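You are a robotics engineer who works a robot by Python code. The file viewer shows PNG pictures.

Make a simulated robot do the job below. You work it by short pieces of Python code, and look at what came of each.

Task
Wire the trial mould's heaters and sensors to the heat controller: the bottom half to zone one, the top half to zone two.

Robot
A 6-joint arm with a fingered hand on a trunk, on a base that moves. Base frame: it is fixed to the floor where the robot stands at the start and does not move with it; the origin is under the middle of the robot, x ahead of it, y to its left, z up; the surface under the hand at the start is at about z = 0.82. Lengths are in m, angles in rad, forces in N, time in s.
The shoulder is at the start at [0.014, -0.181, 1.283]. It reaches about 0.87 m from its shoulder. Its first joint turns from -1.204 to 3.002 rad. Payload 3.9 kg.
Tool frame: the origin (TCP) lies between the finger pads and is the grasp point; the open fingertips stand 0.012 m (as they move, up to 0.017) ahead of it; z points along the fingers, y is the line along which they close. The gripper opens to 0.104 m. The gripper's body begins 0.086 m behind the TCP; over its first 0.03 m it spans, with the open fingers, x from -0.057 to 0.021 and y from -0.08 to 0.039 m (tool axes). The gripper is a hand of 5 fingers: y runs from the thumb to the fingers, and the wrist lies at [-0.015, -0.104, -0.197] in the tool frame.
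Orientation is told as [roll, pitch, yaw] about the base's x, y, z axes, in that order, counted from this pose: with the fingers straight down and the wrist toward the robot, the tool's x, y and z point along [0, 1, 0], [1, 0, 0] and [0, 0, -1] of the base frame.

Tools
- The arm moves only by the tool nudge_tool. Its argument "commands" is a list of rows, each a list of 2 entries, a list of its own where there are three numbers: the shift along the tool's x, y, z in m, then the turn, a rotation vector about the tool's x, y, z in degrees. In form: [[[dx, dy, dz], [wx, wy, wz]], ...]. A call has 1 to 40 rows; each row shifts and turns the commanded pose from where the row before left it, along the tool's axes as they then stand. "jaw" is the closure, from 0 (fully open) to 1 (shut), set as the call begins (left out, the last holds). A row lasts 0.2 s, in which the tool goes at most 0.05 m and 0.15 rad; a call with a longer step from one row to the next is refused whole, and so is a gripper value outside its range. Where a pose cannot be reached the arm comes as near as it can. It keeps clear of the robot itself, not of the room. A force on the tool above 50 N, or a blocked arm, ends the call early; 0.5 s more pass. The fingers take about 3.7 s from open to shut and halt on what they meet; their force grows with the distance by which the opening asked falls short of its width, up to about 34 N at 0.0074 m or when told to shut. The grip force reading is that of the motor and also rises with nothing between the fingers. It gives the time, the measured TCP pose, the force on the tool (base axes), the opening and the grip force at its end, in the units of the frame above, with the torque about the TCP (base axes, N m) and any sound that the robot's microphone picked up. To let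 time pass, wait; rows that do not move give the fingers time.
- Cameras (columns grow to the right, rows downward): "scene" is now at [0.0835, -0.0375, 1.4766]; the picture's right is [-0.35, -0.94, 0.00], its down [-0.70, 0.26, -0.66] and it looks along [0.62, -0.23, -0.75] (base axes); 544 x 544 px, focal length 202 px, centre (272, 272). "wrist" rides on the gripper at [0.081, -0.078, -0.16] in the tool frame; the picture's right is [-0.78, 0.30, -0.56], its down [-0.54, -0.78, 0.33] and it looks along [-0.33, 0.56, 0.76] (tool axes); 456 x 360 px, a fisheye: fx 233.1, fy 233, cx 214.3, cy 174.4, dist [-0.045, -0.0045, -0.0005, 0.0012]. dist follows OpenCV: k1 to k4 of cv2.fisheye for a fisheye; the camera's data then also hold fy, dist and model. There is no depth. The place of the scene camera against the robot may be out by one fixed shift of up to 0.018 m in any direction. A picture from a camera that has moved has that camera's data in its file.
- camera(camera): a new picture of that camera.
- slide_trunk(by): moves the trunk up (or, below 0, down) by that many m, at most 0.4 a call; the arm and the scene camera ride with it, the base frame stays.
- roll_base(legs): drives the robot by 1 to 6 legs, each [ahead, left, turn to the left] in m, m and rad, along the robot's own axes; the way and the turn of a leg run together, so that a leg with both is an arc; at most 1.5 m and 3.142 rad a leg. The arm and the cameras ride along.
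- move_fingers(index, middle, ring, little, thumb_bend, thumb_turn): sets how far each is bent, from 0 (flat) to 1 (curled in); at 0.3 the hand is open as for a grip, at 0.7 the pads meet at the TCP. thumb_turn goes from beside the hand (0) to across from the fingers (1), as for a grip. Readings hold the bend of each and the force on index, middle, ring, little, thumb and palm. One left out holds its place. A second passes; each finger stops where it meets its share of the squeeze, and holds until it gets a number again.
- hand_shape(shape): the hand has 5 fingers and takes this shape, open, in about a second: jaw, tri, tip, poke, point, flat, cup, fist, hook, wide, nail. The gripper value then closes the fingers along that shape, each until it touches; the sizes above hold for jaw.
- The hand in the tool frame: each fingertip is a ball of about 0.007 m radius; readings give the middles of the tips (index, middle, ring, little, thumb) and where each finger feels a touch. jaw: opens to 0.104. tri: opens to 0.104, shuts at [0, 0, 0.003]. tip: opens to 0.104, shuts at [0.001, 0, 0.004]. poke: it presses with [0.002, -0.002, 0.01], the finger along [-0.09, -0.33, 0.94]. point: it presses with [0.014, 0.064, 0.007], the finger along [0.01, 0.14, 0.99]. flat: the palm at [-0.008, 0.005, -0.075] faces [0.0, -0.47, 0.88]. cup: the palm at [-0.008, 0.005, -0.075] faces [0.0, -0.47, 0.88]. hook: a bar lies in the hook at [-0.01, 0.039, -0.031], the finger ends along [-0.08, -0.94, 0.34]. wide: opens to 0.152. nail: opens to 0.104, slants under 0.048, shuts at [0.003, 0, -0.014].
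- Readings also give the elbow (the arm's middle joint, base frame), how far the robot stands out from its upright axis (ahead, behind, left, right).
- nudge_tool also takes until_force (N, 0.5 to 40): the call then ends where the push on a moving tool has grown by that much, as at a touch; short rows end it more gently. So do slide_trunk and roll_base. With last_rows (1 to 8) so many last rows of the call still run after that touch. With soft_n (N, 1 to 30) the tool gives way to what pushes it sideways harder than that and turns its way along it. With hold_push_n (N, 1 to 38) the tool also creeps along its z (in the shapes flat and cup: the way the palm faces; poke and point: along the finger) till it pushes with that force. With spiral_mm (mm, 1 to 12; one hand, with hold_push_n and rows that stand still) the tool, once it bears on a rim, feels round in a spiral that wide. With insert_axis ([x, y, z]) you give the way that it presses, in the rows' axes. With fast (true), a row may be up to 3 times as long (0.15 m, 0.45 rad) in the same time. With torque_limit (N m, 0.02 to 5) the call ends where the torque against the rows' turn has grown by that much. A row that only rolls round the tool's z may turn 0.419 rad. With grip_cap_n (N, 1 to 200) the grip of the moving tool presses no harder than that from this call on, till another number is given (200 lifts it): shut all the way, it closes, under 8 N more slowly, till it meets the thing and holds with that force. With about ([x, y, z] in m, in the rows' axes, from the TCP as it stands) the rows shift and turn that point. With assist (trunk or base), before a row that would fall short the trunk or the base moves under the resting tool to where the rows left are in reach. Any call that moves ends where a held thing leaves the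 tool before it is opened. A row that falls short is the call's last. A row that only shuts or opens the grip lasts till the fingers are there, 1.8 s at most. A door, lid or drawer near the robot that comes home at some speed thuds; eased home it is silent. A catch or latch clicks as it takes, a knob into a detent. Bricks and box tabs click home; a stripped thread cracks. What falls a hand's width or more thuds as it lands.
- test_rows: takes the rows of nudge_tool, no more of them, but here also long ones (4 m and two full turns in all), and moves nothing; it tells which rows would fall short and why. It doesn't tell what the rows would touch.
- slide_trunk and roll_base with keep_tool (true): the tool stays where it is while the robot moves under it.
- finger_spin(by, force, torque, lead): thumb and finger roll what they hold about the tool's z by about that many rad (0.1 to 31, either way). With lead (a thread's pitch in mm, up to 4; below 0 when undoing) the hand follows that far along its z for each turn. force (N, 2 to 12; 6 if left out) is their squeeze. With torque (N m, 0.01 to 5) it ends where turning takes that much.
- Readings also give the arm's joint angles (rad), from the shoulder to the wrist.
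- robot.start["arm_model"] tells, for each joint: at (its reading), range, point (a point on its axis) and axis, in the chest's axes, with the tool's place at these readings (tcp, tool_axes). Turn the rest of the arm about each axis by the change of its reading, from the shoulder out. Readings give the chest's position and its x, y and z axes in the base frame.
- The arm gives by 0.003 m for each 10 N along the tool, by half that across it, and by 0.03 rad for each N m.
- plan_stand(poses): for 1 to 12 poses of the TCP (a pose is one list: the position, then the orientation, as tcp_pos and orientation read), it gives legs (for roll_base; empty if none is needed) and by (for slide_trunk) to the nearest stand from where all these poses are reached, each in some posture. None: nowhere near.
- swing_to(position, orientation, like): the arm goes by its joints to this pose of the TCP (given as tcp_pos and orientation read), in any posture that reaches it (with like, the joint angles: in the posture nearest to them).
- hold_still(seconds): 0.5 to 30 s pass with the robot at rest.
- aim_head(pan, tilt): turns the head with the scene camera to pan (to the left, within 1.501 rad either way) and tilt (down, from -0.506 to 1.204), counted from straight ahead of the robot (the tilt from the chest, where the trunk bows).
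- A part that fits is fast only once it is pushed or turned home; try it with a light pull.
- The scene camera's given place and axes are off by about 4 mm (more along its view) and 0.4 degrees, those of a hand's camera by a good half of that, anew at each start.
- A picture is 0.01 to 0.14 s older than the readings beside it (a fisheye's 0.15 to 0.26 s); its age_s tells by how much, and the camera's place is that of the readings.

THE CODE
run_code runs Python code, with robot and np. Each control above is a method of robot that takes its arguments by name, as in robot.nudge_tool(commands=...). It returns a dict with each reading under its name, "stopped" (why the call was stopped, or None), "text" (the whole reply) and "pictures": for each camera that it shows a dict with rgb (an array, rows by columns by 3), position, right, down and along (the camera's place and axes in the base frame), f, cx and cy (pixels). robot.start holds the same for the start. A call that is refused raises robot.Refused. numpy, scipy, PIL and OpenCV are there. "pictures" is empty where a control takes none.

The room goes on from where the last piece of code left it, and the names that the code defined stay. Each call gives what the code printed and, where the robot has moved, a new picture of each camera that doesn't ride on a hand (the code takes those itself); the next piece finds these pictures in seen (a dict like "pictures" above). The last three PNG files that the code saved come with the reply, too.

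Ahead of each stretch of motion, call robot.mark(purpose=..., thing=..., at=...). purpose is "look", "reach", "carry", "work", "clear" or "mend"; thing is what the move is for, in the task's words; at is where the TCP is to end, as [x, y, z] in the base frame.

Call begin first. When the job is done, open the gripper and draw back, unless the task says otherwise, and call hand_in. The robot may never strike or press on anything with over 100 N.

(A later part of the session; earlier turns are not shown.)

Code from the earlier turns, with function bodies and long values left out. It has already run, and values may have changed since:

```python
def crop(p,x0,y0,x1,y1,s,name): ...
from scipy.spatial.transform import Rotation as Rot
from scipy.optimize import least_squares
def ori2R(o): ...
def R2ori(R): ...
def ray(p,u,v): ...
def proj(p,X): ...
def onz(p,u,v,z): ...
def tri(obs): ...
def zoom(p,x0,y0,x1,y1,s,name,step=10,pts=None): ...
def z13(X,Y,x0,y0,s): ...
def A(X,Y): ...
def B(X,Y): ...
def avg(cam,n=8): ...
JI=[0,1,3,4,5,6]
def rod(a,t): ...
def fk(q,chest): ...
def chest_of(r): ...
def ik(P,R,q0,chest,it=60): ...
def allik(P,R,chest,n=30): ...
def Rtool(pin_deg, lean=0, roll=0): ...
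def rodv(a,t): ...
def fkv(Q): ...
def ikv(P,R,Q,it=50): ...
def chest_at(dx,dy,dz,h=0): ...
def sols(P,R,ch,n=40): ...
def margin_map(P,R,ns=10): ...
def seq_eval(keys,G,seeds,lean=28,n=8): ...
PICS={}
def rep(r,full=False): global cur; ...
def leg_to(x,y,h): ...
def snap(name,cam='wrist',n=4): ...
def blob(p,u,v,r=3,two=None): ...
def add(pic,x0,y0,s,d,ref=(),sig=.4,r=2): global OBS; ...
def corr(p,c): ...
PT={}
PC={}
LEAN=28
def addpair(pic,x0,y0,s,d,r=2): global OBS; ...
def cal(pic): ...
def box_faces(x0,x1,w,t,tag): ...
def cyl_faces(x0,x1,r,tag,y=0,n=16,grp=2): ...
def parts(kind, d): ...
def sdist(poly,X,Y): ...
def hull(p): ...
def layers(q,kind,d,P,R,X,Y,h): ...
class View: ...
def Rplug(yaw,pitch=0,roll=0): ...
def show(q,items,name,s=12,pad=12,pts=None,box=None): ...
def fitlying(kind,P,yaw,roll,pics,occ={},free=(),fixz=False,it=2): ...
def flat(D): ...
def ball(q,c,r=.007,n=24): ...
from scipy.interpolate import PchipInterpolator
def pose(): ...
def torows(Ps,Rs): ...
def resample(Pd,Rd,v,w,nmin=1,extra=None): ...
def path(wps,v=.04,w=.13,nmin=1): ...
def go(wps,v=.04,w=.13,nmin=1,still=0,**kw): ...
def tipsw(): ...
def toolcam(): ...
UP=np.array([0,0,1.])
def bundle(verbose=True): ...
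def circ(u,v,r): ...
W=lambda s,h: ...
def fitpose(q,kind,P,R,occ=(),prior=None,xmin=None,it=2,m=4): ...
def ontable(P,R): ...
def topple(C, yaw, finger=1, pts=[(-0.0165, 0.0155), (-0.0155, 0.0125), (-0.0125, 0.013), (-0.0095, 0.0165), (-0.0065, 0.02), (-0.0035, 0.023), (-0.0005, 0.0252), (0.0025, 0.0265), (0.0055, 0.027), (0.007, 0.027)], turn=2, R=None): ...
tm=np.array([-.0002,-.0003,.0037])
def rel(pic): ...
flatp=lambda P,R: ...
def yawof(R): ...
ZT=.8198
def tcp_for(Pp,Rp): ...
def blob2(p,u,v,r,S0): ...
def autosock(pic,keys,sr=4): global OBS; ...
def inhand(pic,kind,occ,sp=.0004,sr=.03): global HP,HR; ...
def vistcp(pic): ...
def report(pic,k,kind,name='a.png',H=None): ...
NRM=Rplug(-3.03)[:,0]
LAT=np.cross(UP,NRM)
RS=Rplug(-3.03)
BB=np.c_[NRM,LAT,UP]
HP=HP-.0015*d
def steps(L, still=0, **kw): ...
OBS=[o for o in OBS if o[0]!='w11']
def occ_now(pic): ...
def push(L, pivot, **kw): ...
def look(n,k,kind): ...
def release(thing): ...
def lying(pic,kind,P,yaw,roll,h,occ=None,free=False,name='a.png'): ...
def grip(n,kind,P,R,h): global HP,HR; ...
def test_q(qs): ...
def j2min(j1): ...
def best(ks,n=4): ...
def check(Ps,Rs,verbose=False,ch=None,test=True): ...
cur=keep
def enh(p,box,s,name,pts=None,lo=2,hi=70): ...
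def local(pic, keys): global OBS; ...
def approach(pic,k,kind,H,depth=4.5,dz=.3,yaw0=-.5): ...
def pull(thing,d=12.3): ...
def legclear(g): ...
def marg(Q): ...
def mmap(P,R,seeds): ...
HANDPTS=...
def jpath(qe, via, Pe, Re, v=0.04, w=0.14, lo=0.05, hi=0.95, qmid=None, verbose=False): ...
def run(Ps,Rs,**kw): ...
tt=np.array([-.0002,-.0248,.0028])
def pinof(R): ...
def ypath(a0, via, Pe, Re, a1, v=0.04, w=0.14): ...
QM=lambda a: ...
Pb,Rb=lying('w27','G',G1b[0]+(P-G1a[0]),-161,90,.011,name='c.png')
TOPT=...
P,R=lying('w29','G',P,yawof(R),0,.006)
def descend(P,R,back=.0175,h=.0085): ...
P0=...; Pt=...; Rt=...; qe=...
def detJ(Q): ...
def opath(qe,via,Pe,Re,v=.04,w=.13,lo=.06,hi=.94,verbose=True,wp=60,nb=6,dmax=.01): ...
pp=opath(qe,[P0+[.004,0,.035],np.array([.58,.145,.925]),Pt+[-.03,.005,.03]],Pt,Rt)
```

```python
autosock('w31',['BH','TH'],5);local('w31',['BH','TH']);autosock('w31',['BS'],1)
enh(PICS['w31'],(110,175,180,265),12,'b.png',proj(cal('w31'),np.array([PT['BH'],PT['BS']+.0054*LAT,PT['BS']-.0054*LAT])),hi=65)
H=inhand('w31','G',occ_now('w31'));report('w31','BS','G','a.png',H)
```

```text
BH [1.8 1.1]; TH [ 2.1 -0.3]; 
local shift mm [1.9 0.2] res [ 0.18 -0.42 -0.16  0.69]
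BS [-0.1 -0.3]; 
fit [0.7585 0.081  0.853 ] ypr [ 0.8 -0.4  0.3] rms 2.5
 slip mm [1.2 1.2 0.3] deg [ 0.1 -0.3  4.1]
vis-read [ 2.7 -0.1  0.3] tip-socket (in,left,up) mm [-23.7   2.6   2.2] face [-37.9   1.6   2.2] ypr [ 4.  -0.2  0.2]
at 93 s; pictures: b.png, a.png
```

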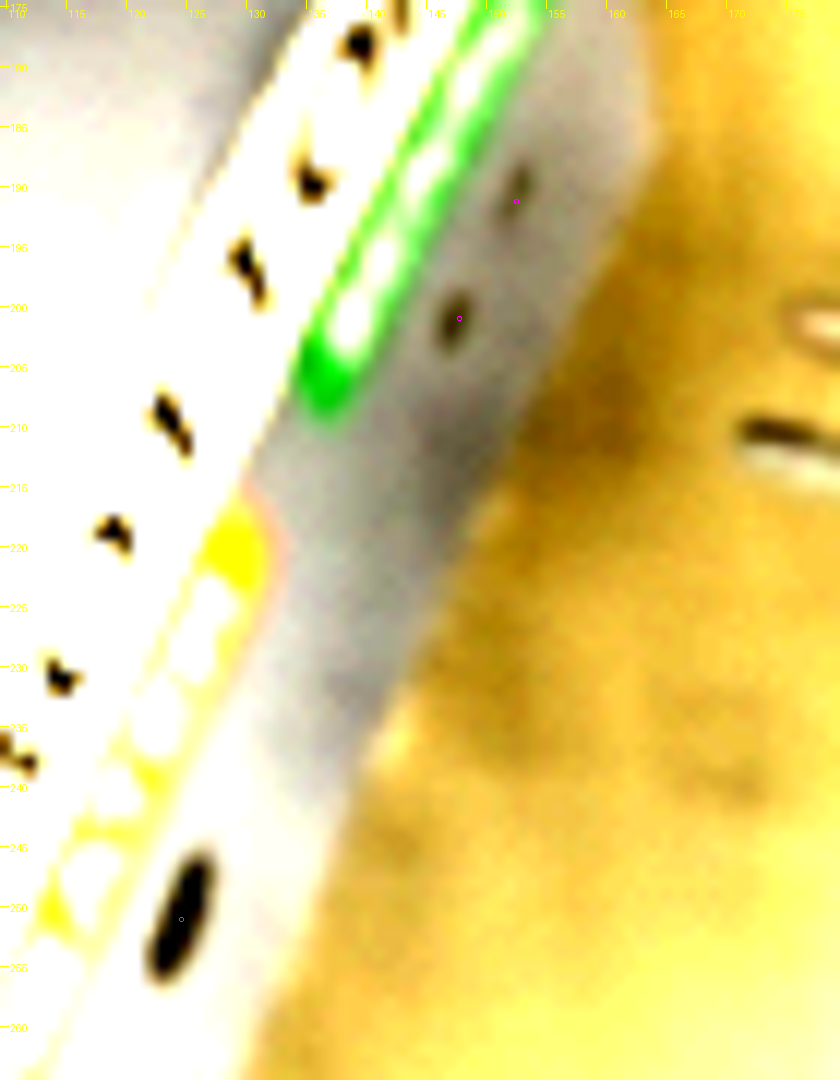

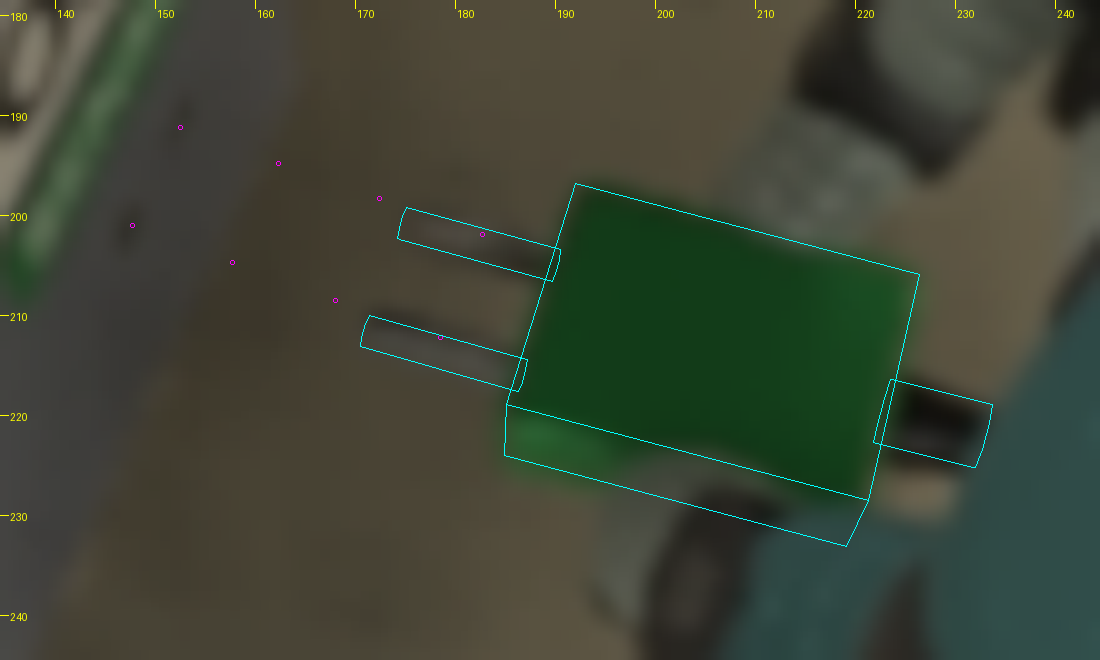

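```python
def local(pic,keys,sz=.001):
    ob=[o for o in OBS if o[0]==pic and o[1] in keys];p=PICS[pic];Rc=np.c_[p['right'],p['down'],p['along']]
    def f(x):
        PC[pic]=np.r_[0,0,0,Rc.T@(BB@x)];return np.r_[(proj(cal(pic),np.array([PT[o[1]] for o in ob]))-np.array([o[2:4] for o in ob])).ravel(),.35*x[2]/sz]
    o=least_squares(f,[0,0,0.],x_scale=.001);print('local shift mm',(o.x*1000).round(1),'res',f(o.x).round(2))
local('w31',['BH','TH','BS']);report('w31','BS','G','a.png',H)
robot.mark(purpose='work',thing='push the green sensor plug into the BOTTOM half sensor socket',at=(pose()[0]+.04*NRM).tolist())
approach('w31','BS','G',H)
H=look('w32','BS','G')
```

```text
local shift mm [ 2.1 -0.2 -1.1] res [-0.01 -0.21 -0.03  0.13  0.06  0.15 -0.37]
vis-read [ 2.9 -0.4 -0.8] tip-socket (in,left,up) mm [-23.5   2.2   1.2] face [-37.6   1.2   1.1] ypr [ 4.  -0.2  0.2]
t 94.9 stop None P [0.7664, 0.0801, 0.8583] o [0.489, 0.013, -1.71] F [-1.1, 1.8, -0.3] M [-0.02, 0.05, 0.11] w 0.0206 g 25.1 ff [15.2, 0.0, 0.1, 0.0, 17.3, 0.1] q [0.304, 0.332, 0.0, 1.11, -0.457, -1.538, 2.461] {'touch': [[-0.0007, 0.0112, 0.0021], None, None, None, [0.0009, -0.0135, 0.0018]], "joints allow a turn about the tool's z of": [0.698, -2.094]}
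   planned [27.9  0.5 -0.8] moved [28.7  0.5 -0.4]
fit [0.7875 0.0782 0.8523] ypr [-4.5  0.1  0.3] rms 3.49
 slip mm [1.5 1.1 0. ] deg [-0.   0.1  3.3]
vis-read [-0.4 -0.1  0.8] tip-socket (in,left,up) mm [ 2.3 -0.2  2. ] face [-11.9   0.2   2. ] ypr [-1.4  0.1  0.3]
at 95 s; pictures: scene, b.png, a.png
```

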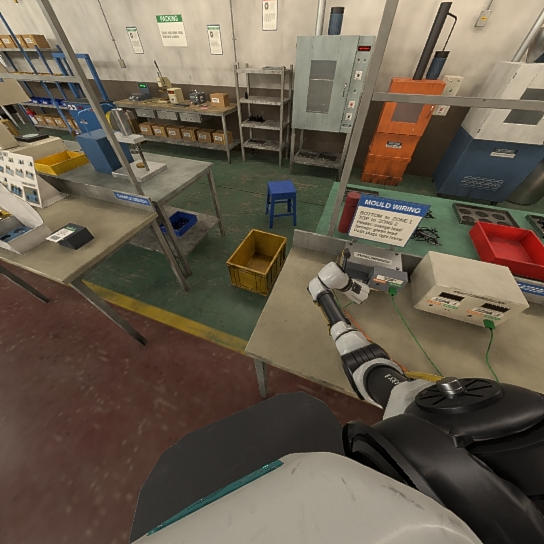

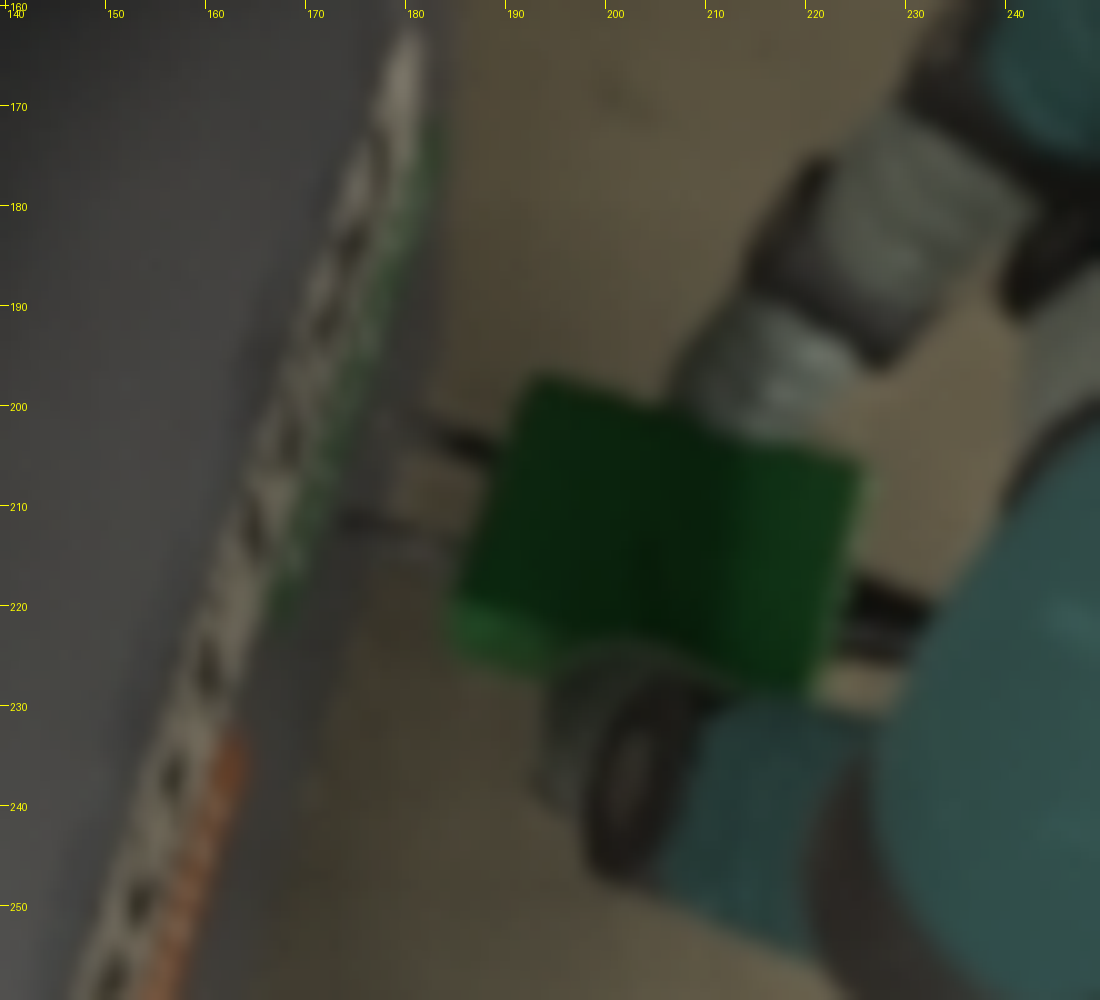

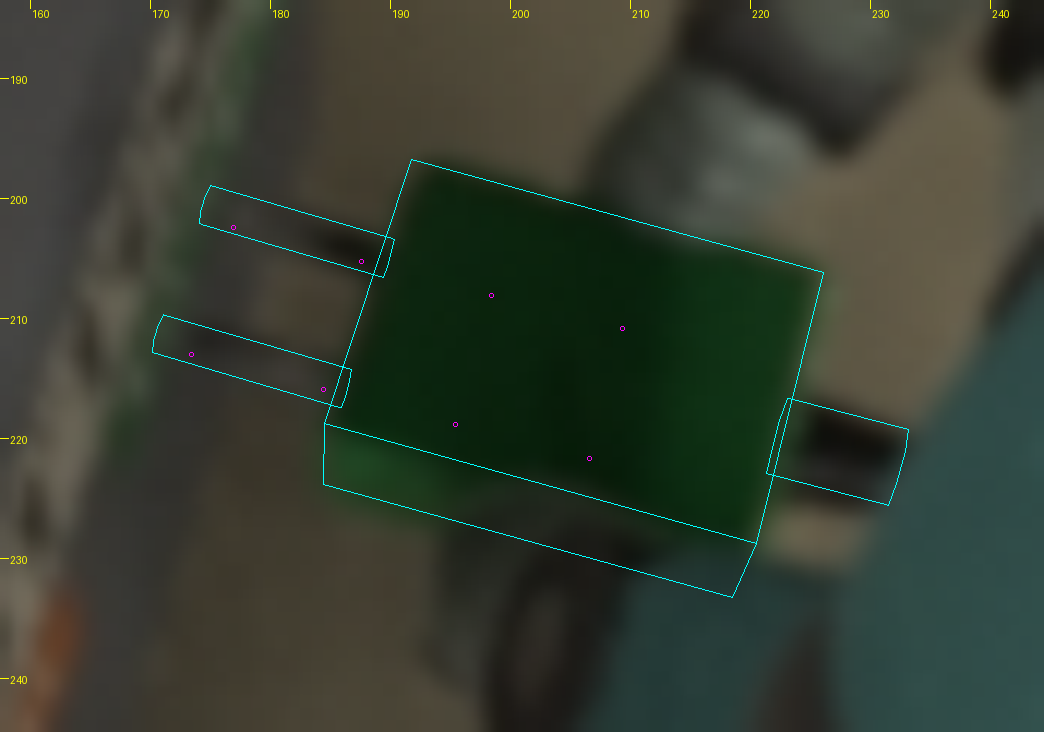

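```python
HOME=[(2,0,0,0),(2,0,0,-.5),(2,0,0,-1),(2,0,0,-1),(2,0,0,-1),(2,0,0,-.7),(2,0,0,-.3),(2,0,0,0),(2,0,0,0),(1.5,0,0,0),(1.5,0,0,0)]
push([(2,.4,0,0)]+HOME[1:],PT['BS'],until_force=19.)
w=snap('w33');zoom(w,140,160,250,260,10,'a.png')
if cur.get('heard') and cur['force'][0]<-15:
    pull('the green plug in the BOTTOM sensor socket',12.8)
    w=snap('w34');zoom(w,140,160,250,260,10,'b.png');zoom(w,0,0,456,360,2.5,'c.png',20)
```

```text
t 97.6 stop None P [0.7797, 0.0807, 0.8591] o [0.479, 0.007, -1.784] F [-13.6, 2.0, 2.0] M [-0.02, -0.01, 0.04] w 0.0195 g 34.2 ff [29.6, 0.0, 0.0, 0.0, 30.3, 0.1] q [0.421, 0.325, 0.0, 0.934, -0.469, -1.527, 2.512] {'touch': [[0.0009, 0.0134, 0.0033], None, None, None, [-0.0027, -0.0111, 0.0005]], "joints allow a turn about the tool's z of": [0.698, -2.269], 'heard': 'snap'}
   moved [13.2  1.3  0.8] tips [0.0004, 0.0182, 0.0045] [-0.0022, -0.0157, 0.001]
at 98 s; pictures: scene, a.png
```

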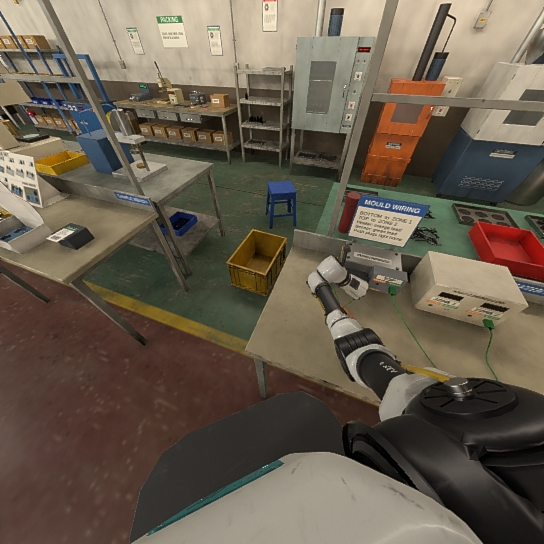

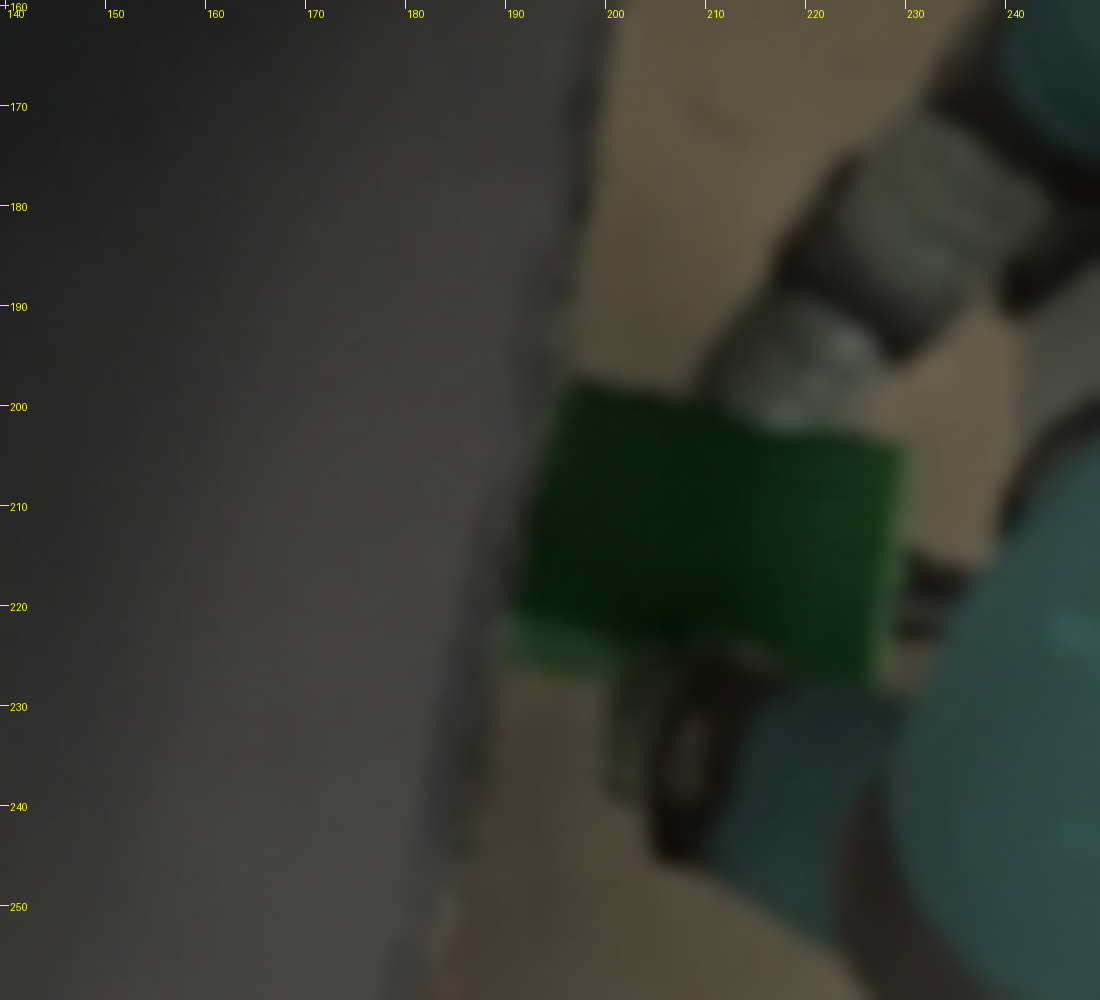

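```python
def pull(thing,d=None,dz=-.4):
    d=d or (3.3-cur['force'][0])*.6
    robot.mark(purpose='work',thing='light pull on '+thing,at=(pose()[0]-.003*NRM).tolist())
    steps([(-d*f,0,dz*f) for f in (.22,.28,.25,.15,.1)],still=2)
pull('the green plug in the BOTTOM sensor socket',10.6,0)
w=snap('w34');zoom(w,140,160,250,260,10,'b.png');zoom(w,0,0,456,360,2.5,'c.png',20)
```

```text
t 99.8 stop None P [0.7764, 0.0806, 0.8584] o [0.487, 0.01, -1.774] F [2.0, 2.4, -0.4] M [-0.09, 0.0, 0.25] w 0.0193 g 34.1 ff [27.5, 0.1, 0.0, 0.0, 29.7, 0.1] q [0.386, 0.323, 0.0, 0.993, -0.471, -1.543, 2.51] {'mean force': [0.45, 1.12, -1.06], 'touch': [[0.0009, 0.0147, 0.0032], None, None, None, [0.0016, -0.0118, 0.0019]], "joints allow a turn about the tool's z of": [0.698, -2.269]}
   moved [-3.3 -0.3 -0.7] tips [0.0, 0.0166, 0.0039] [0.0009, -0.0161, 0.002]
at 100 s; pictures: scene, b.png, c.png
```

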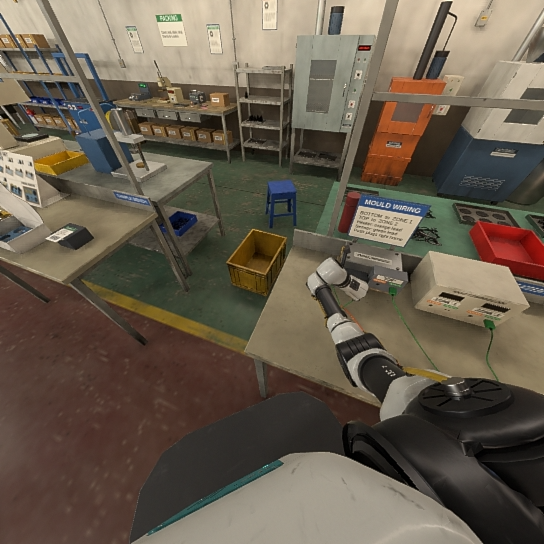

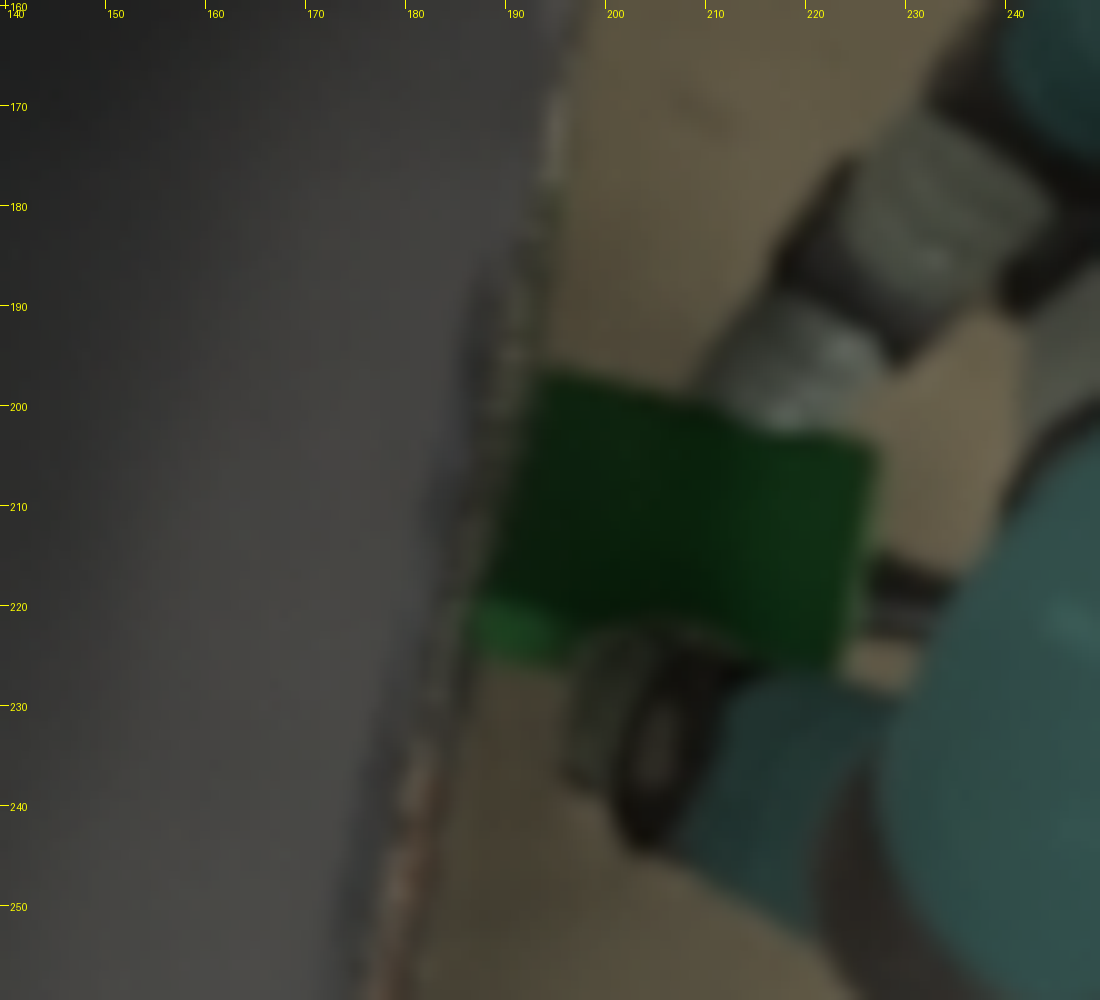

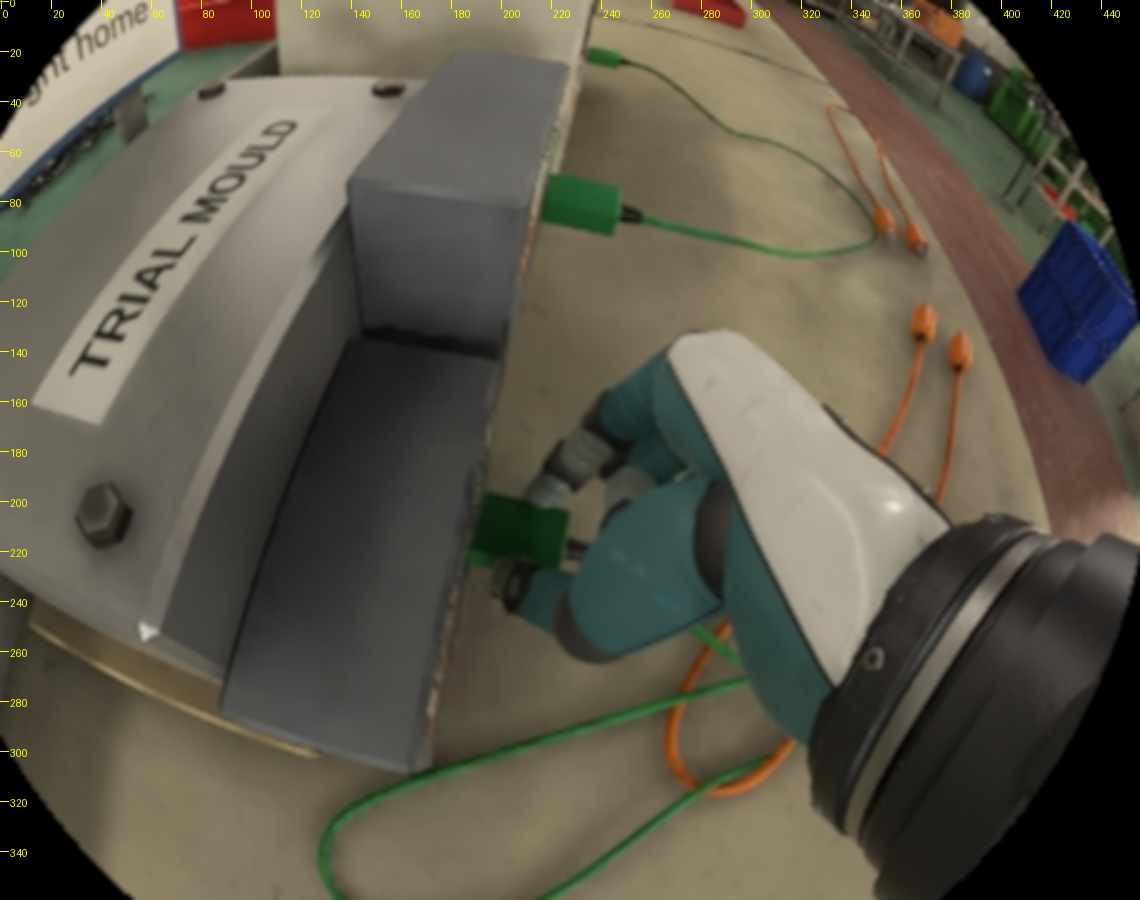

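```python
steps([(-1,.3,0),(-.9,.3,0)],still=2)
if cur['mean force'][0]>2:
    release('green sensor plug in the BOTTOM half');P0,Ra=pose()
    Rh=Rtool(-162,LEAN);Cb=Pb-.017*Rb[:,0];Ph=np.r_[Cb[:2],ZT+.045]-.0185*Rh[:,1]-Rh@tt
    qe,e=ik(Ph,Rh,[-.25,.8,0,1.7,1.57,-1.5,-1.1],chest_of(cur))
    pp=opath(qe,[P0-.012*NRM+.028*UP,np.array([.62,.125,.915]),Ph+[.014,.005,.025]],Ph,Rh,w=.14);ok=check(*pp)
```

```text
t 100.8 stop None P [0.7769, 0.0813, 0.8583] o [0.487, 0.01, -1.774] F [4.8, 0.6, -0.8] M [-0.1, 0.0, 0.24] w 0.0193 g 33.6 ff [27.4, 0.0, 0.1, 0.1, 29.0, 0.0] q [0.38, 0.321, 0.0, 1.002, -0.473, -1.546, 2.51] {'mean force': [5.59, 1.61, -1.64], 'touch': [[0.0003, 0.0134, 0.0032], None, None, None, [0.0014, -0.0126, 0.0018]], "joints allow a turn about the tool's z of": [0.698, -2.269]}
   moved [ 0.5  0.7 -0.1] tips [0.0, 0.0166, 0.0039] [0.0023, -0.0164, 0.0015]
t 102.7 stop None P [0.7764, 0.0811, 0.8586] o [0.487, 0.01, -1.774] F [0.3, -0.9, -0.4] M [-0.01, 0.0, 0.01] w 0.0346 g 0.0 ff [0.1, 0.0, 0.0, 0.0, 0.0, 0.0] q [0.384, 0.321, 0.0, 0.997, -0.473, -1.545, 2.508] {'mean force': [0.89, 0.13, -0.32], "joints allow a turn about the tool's z of": [0.698, -2.269]}
det ends [-0.0369 -0.0199] min 0.0136 margin 0.43 dev 0.0021
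0 [0.776 0.081 0.859] pin -12 0 roll 1 zmin 0.848 xmax 0.789
1 [0.776 0.081 0.868] pin -9 -1 roll 1 zmin 0.857 xmax 0.787
2 [0.772 0.081 0.876] pin -4 -4 roll 2 zmin 0.864 xmax 0.786
3 [0.767 0.081 0.881] pin 3 -8 roll 3 zmin 0.869 xmax 0.784
6 [0.748 0.087 0.896] pin 26 -16 roll 7 zmin 0.882 xmax 0.775
9 [0.716 0.1   0.904] pin 50 -22 roll 14 zmin 0.886 xmax 0.768
12 [0.675 0.114 0.909] pin 76 -23 roll 22 zmin 0.889 xmax 0.745
15 [0.637 0.123 0.914] pin 101 -20 roll 28 zmin 0.892 xmax 0.711
18 [0.602 0.124 0.914] pin 124 -14 roll 32 zmin 0.891 xmax 0.701
21 [0.564 0.118 0.909] pin 146 -5 roll 32 zmin 0.887 xmax 0.674
24 [0.527 0.109 0.902] pin 167 2 roll 24 zmin 0.883 xmax 0.632
27 [0.503 0.1   0.889] pin -173 3 roll 11 zmin 0.874 xmax 0.617
28 [0.496 0.099 0.883] pin -167 1 roll 6 zmin 0.87 xmax 0.612
29 [0.492 0.098 0.876] pin -164 0 roll 2 zmin 0.865 xmax 0.609
30 [0.491 0.097 0.867] pin -162 0 roll 0 zmin 0.857 xmax 0.609
rows 30 margins [0.48, 0.46, 0.44, 0.43, 0.43, 0.43, 0.43, 0.43, 0.43, 0.43, 0.43, 0.44, 0.45, 0.46, 0.48, 0.5, 0.53, 0.55, 0.57, 0.58, 0.59, 0.59, 0.59, 0.59, 0.58, 0.58, 0.57, 0.56, 0.54, 0.52, 0.49] err 0.0001 maxdq 0.16 qend [-0.26  0.95  1.69  1.71 -1.52 -1.05]
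  test: every row is in reach
at 103 s; pictures: scene
```

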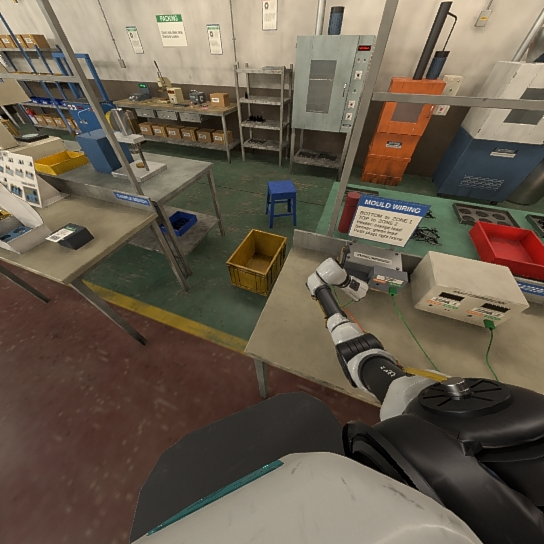

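```python
pp=opath(qe,[P0-.028*NRM+.028*UP,np.array([.62,.125,.915]),Ph+[.014,.005,.025]],Ph,Rh,w=.14,verbose=False)
if check(*pp):
    robot.mark(purpose='reach',thing='second green sensor lead, second plug',at=(Ph-.03*UP).tolist())
    run(*pp);w=snap('w35');zoom(w,0,0,456,360,2.5,'b.png',20);s=snap('s8','scene');zoom(s,280,250,520,420,5,'c.png',20)
```

```text
det ends [-0.0369 -0.0199] min 0.0137 margin 0.4 dev 0.0018
rows 30 margins [0.48, 0.46, 0.43, 0.42, 0.41, 0.4, 0.4, 0.4, 0.41, 0.41, 0.42, 0.43, 0.44, 0.46, 0.48, 0.5, 0.52, 0.54, 0.56, 0.57, 0.58, 0.59, 0.59, 0.59, 0.59, 0.58, 0.58, 0.56, 0.55, 0.52, 0.49] err 0.0001 maxdq 0.16 qend [-0.26  0.95  1.69  1.71 -1.52 -1.05]
  test: every row is in reach
t 109.2 stop None P [0.4888, 0.0999, 0.867] o [0.49, 0.0, 1.874] F [0.6, -0.9, 0.1] M [-0.01, -0.01, -0.02] w 0.0345 g 0.0 ff [0.0, 0.0, 0.1, 0.1, 0.0, 0.0] q [-0.274, 0.955, 0.0, 1.728, 1.712, -1.491, -1.021] {"joints allow a turn about the tool's z of": [2.443, -0.524]}
   miss mm [-2.2  3.4 -0.4] deg [-0.02  0.07 -0.63]
at 109 s; pictures: scene, b.png, c.png
```

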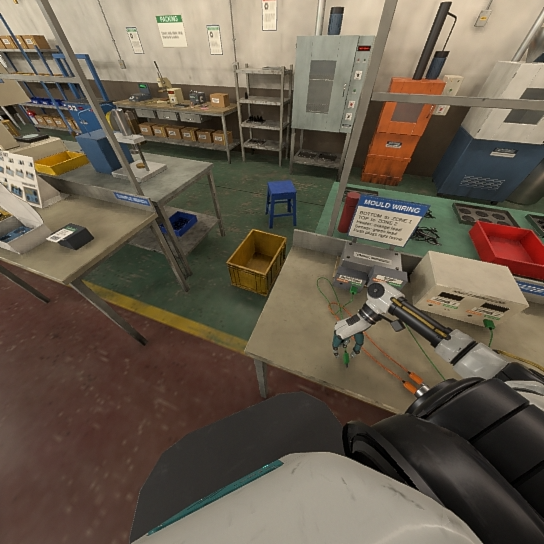

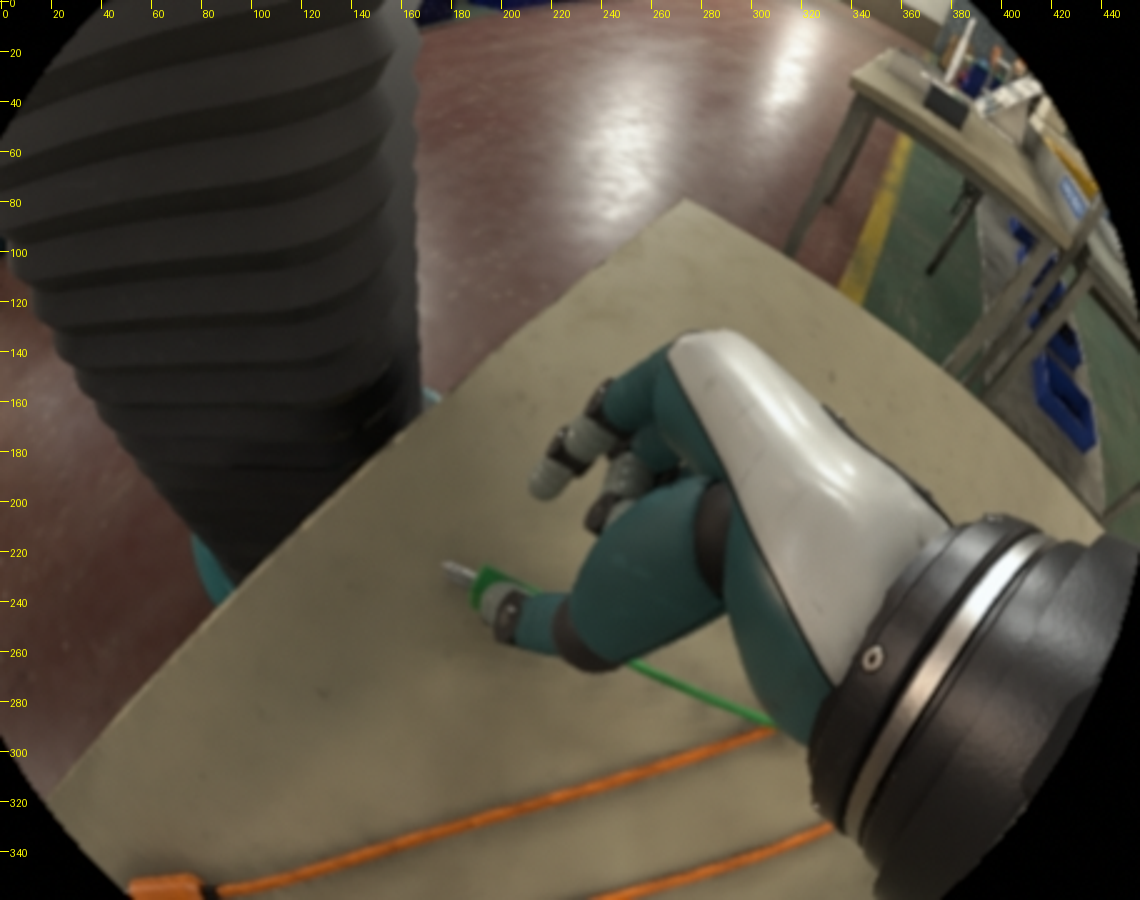

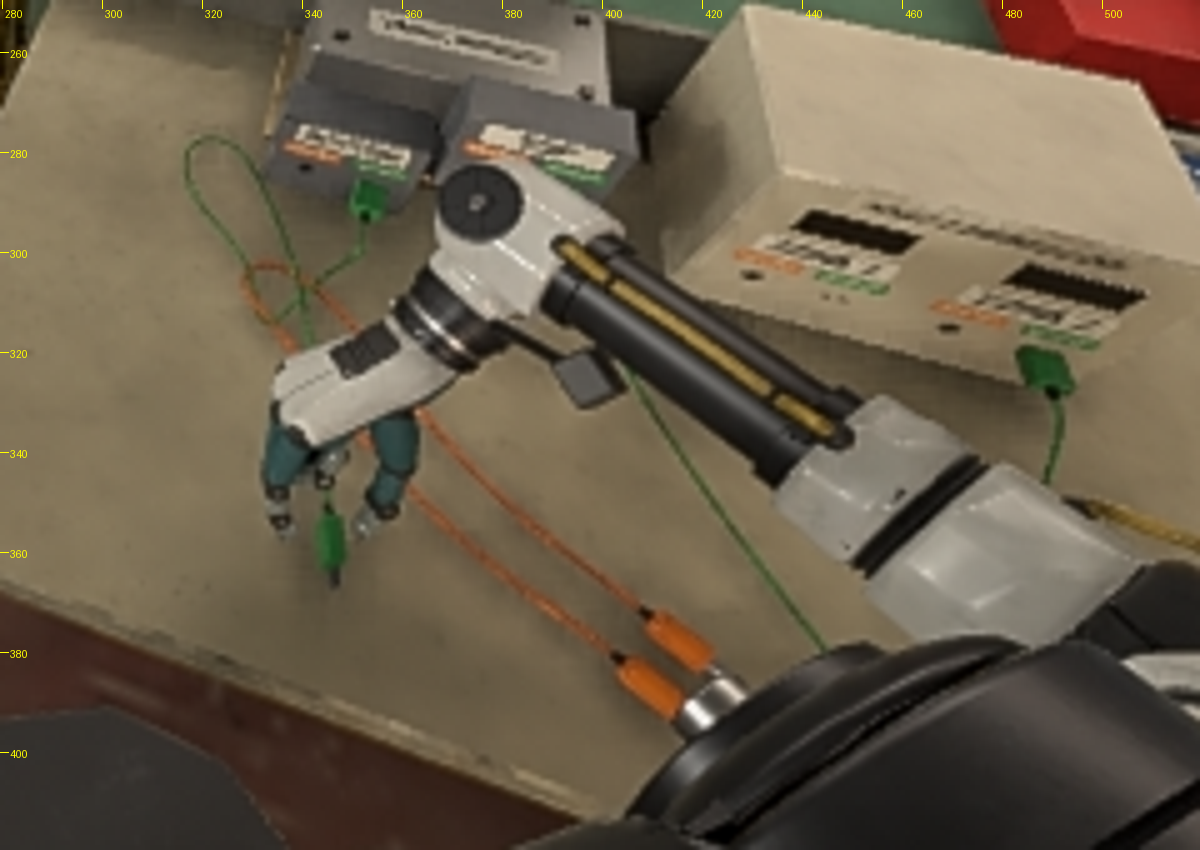

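```python
q=rel('w35')
for r0,nm in ((90,'a.png'),(75,'b.png')):
    P,R=lying('w35','G',onz(q,190,233,ZT+.011),-166,r0,.011,free=True,name=nm)
Ps_,Rs_=fitpose(cal('s8'),'G',Pb,Rb,(),lambda P,R:np.r_[ontable(P,R),R[2,0]/.01],m=3,it=3)
zoom(PICS['s8'],328,340,362,375,26,'c.png',5);print(Pb,yawof(Rb))
```

```text
fit [0.478  0.0859 0.8307] ypr [-174.8    0.7   86.3] rms 2.86
fit [0.4781 0.0869 0.8322] ypr [-171.5    0.9   74.8] rms 2.7
fit [0.4777 0.0886 0.8307] ypr [-171.7    0.2   89.1] rms 3.09
[0.4756 0.0851 0.8308] -162.76148159732782
at 109 s; pictures: a.png, b.png, c.png
```

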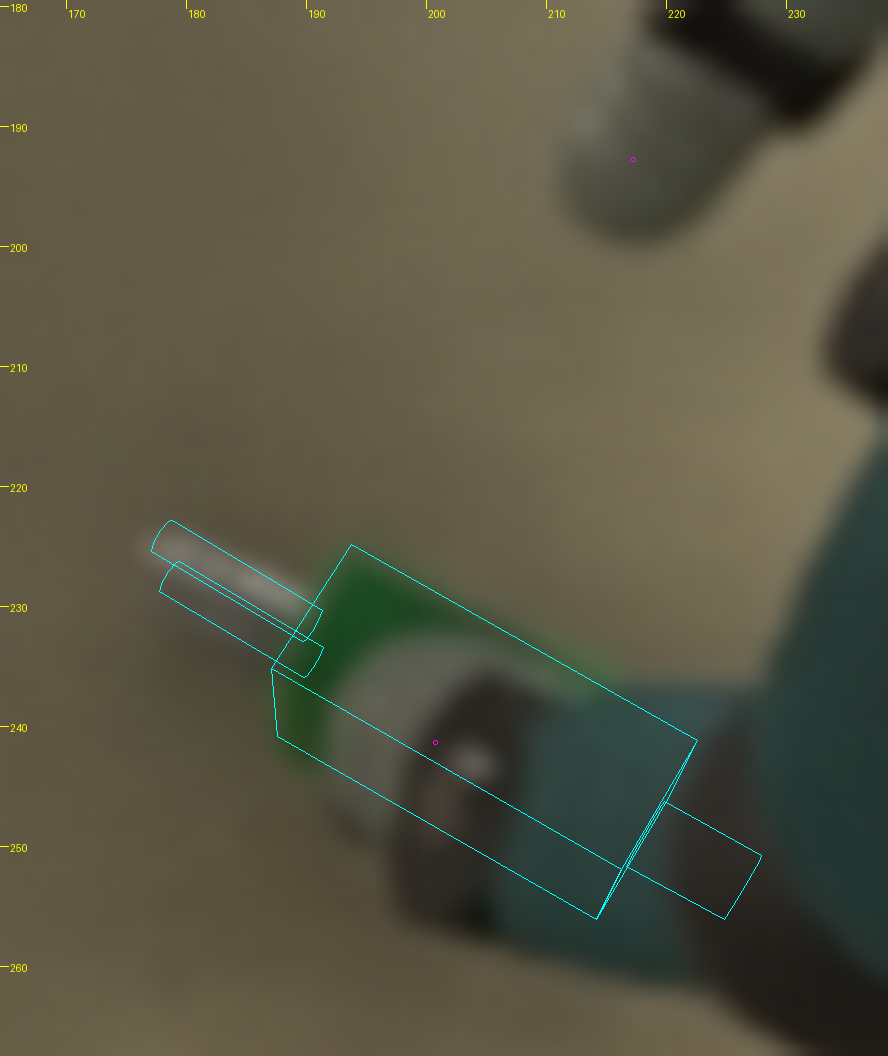

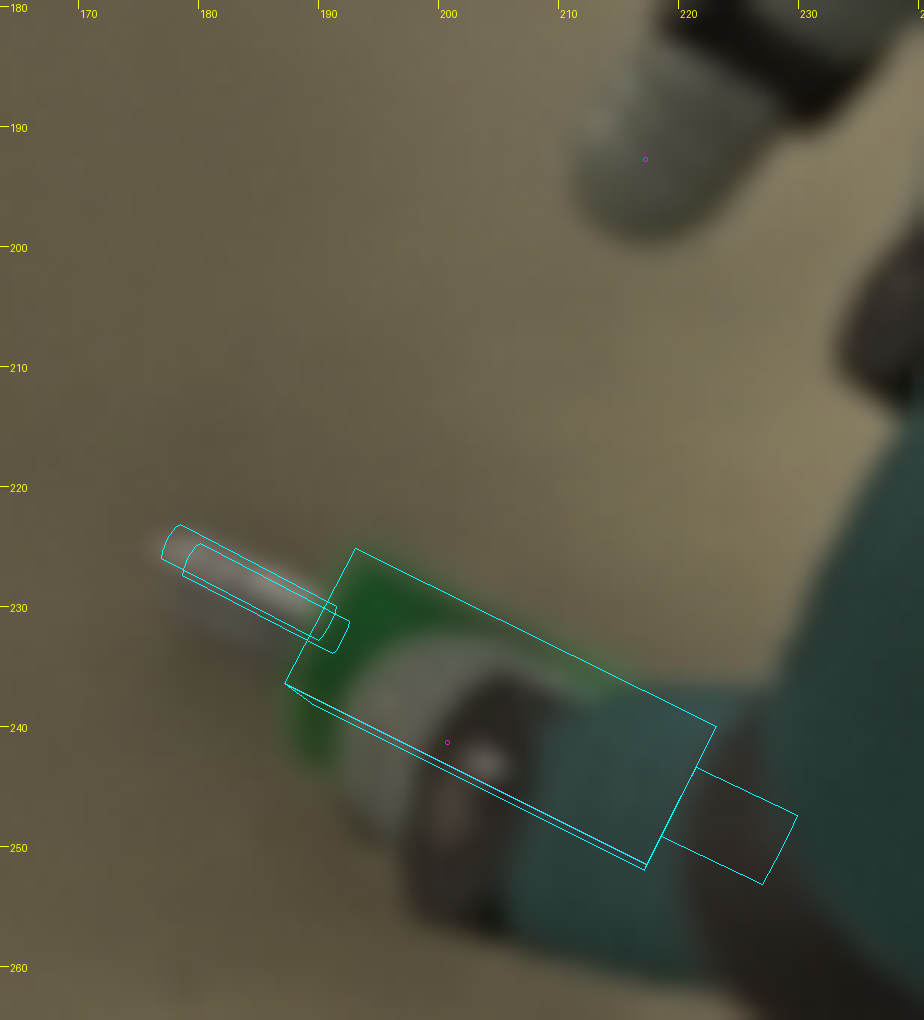

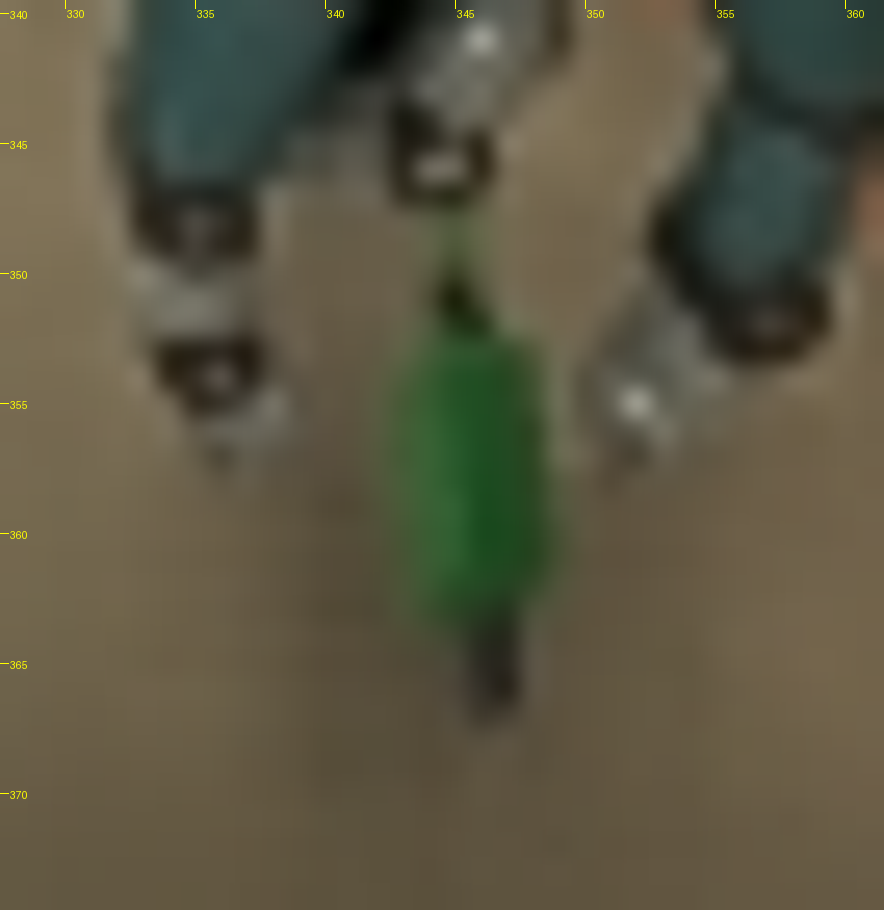

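```python
P=np.array([.478,.0858,ZT+.011]);R=Rplug(-172)
robot.mark(purpose='work',thing='green sensor plug: lay it flat to match the socket',at=[.49,.128,.846])
topple(P-.018*R[:,0],-172,finger=1,pts=[(-.0165,.04)]+TOPT[:-2]+[(.012,.024),(.015,.0238)],turn=3)
w=snap('w36');zoom(w,140,150,270,290,8,'b.png')
q=rel('w36');P,R=lying('w36','G',onz(q,184,228,ZT+.006),-174,0,.006,free=True)
```

```text
t 113.1 stop None P [0.4921, 0.1296, 0.8454] o [0.482, -0.004, 1.706] F [0.7, 0.5, 1.5] M [0.02, -0.02, -0.04] w 0.0345 g 0.2 ff [0.1, 0.1, 0.1, 0.0, 0.8, 0.0] q [-0.255, 0.864, 0.0, 1.703, 1.641, -1.398, -0.922] {'touch': [None, None, None, None, [-0.0043, -0.0273, 0.0124]], "joints allow a turn about the tool's z of": [2.443, -0.698]}
miss [ 0.0002  0.0013 -0.0007] [[0.4868 0.1532 0.8416]
 [0.4939 0.1044 0.8428]]
fit [0.4754 0.1121 0.8253] ypr [-177.1   -0.7   -0.9] rms 3.13
at 113 s; pictures: scene, b.png, a.png
```

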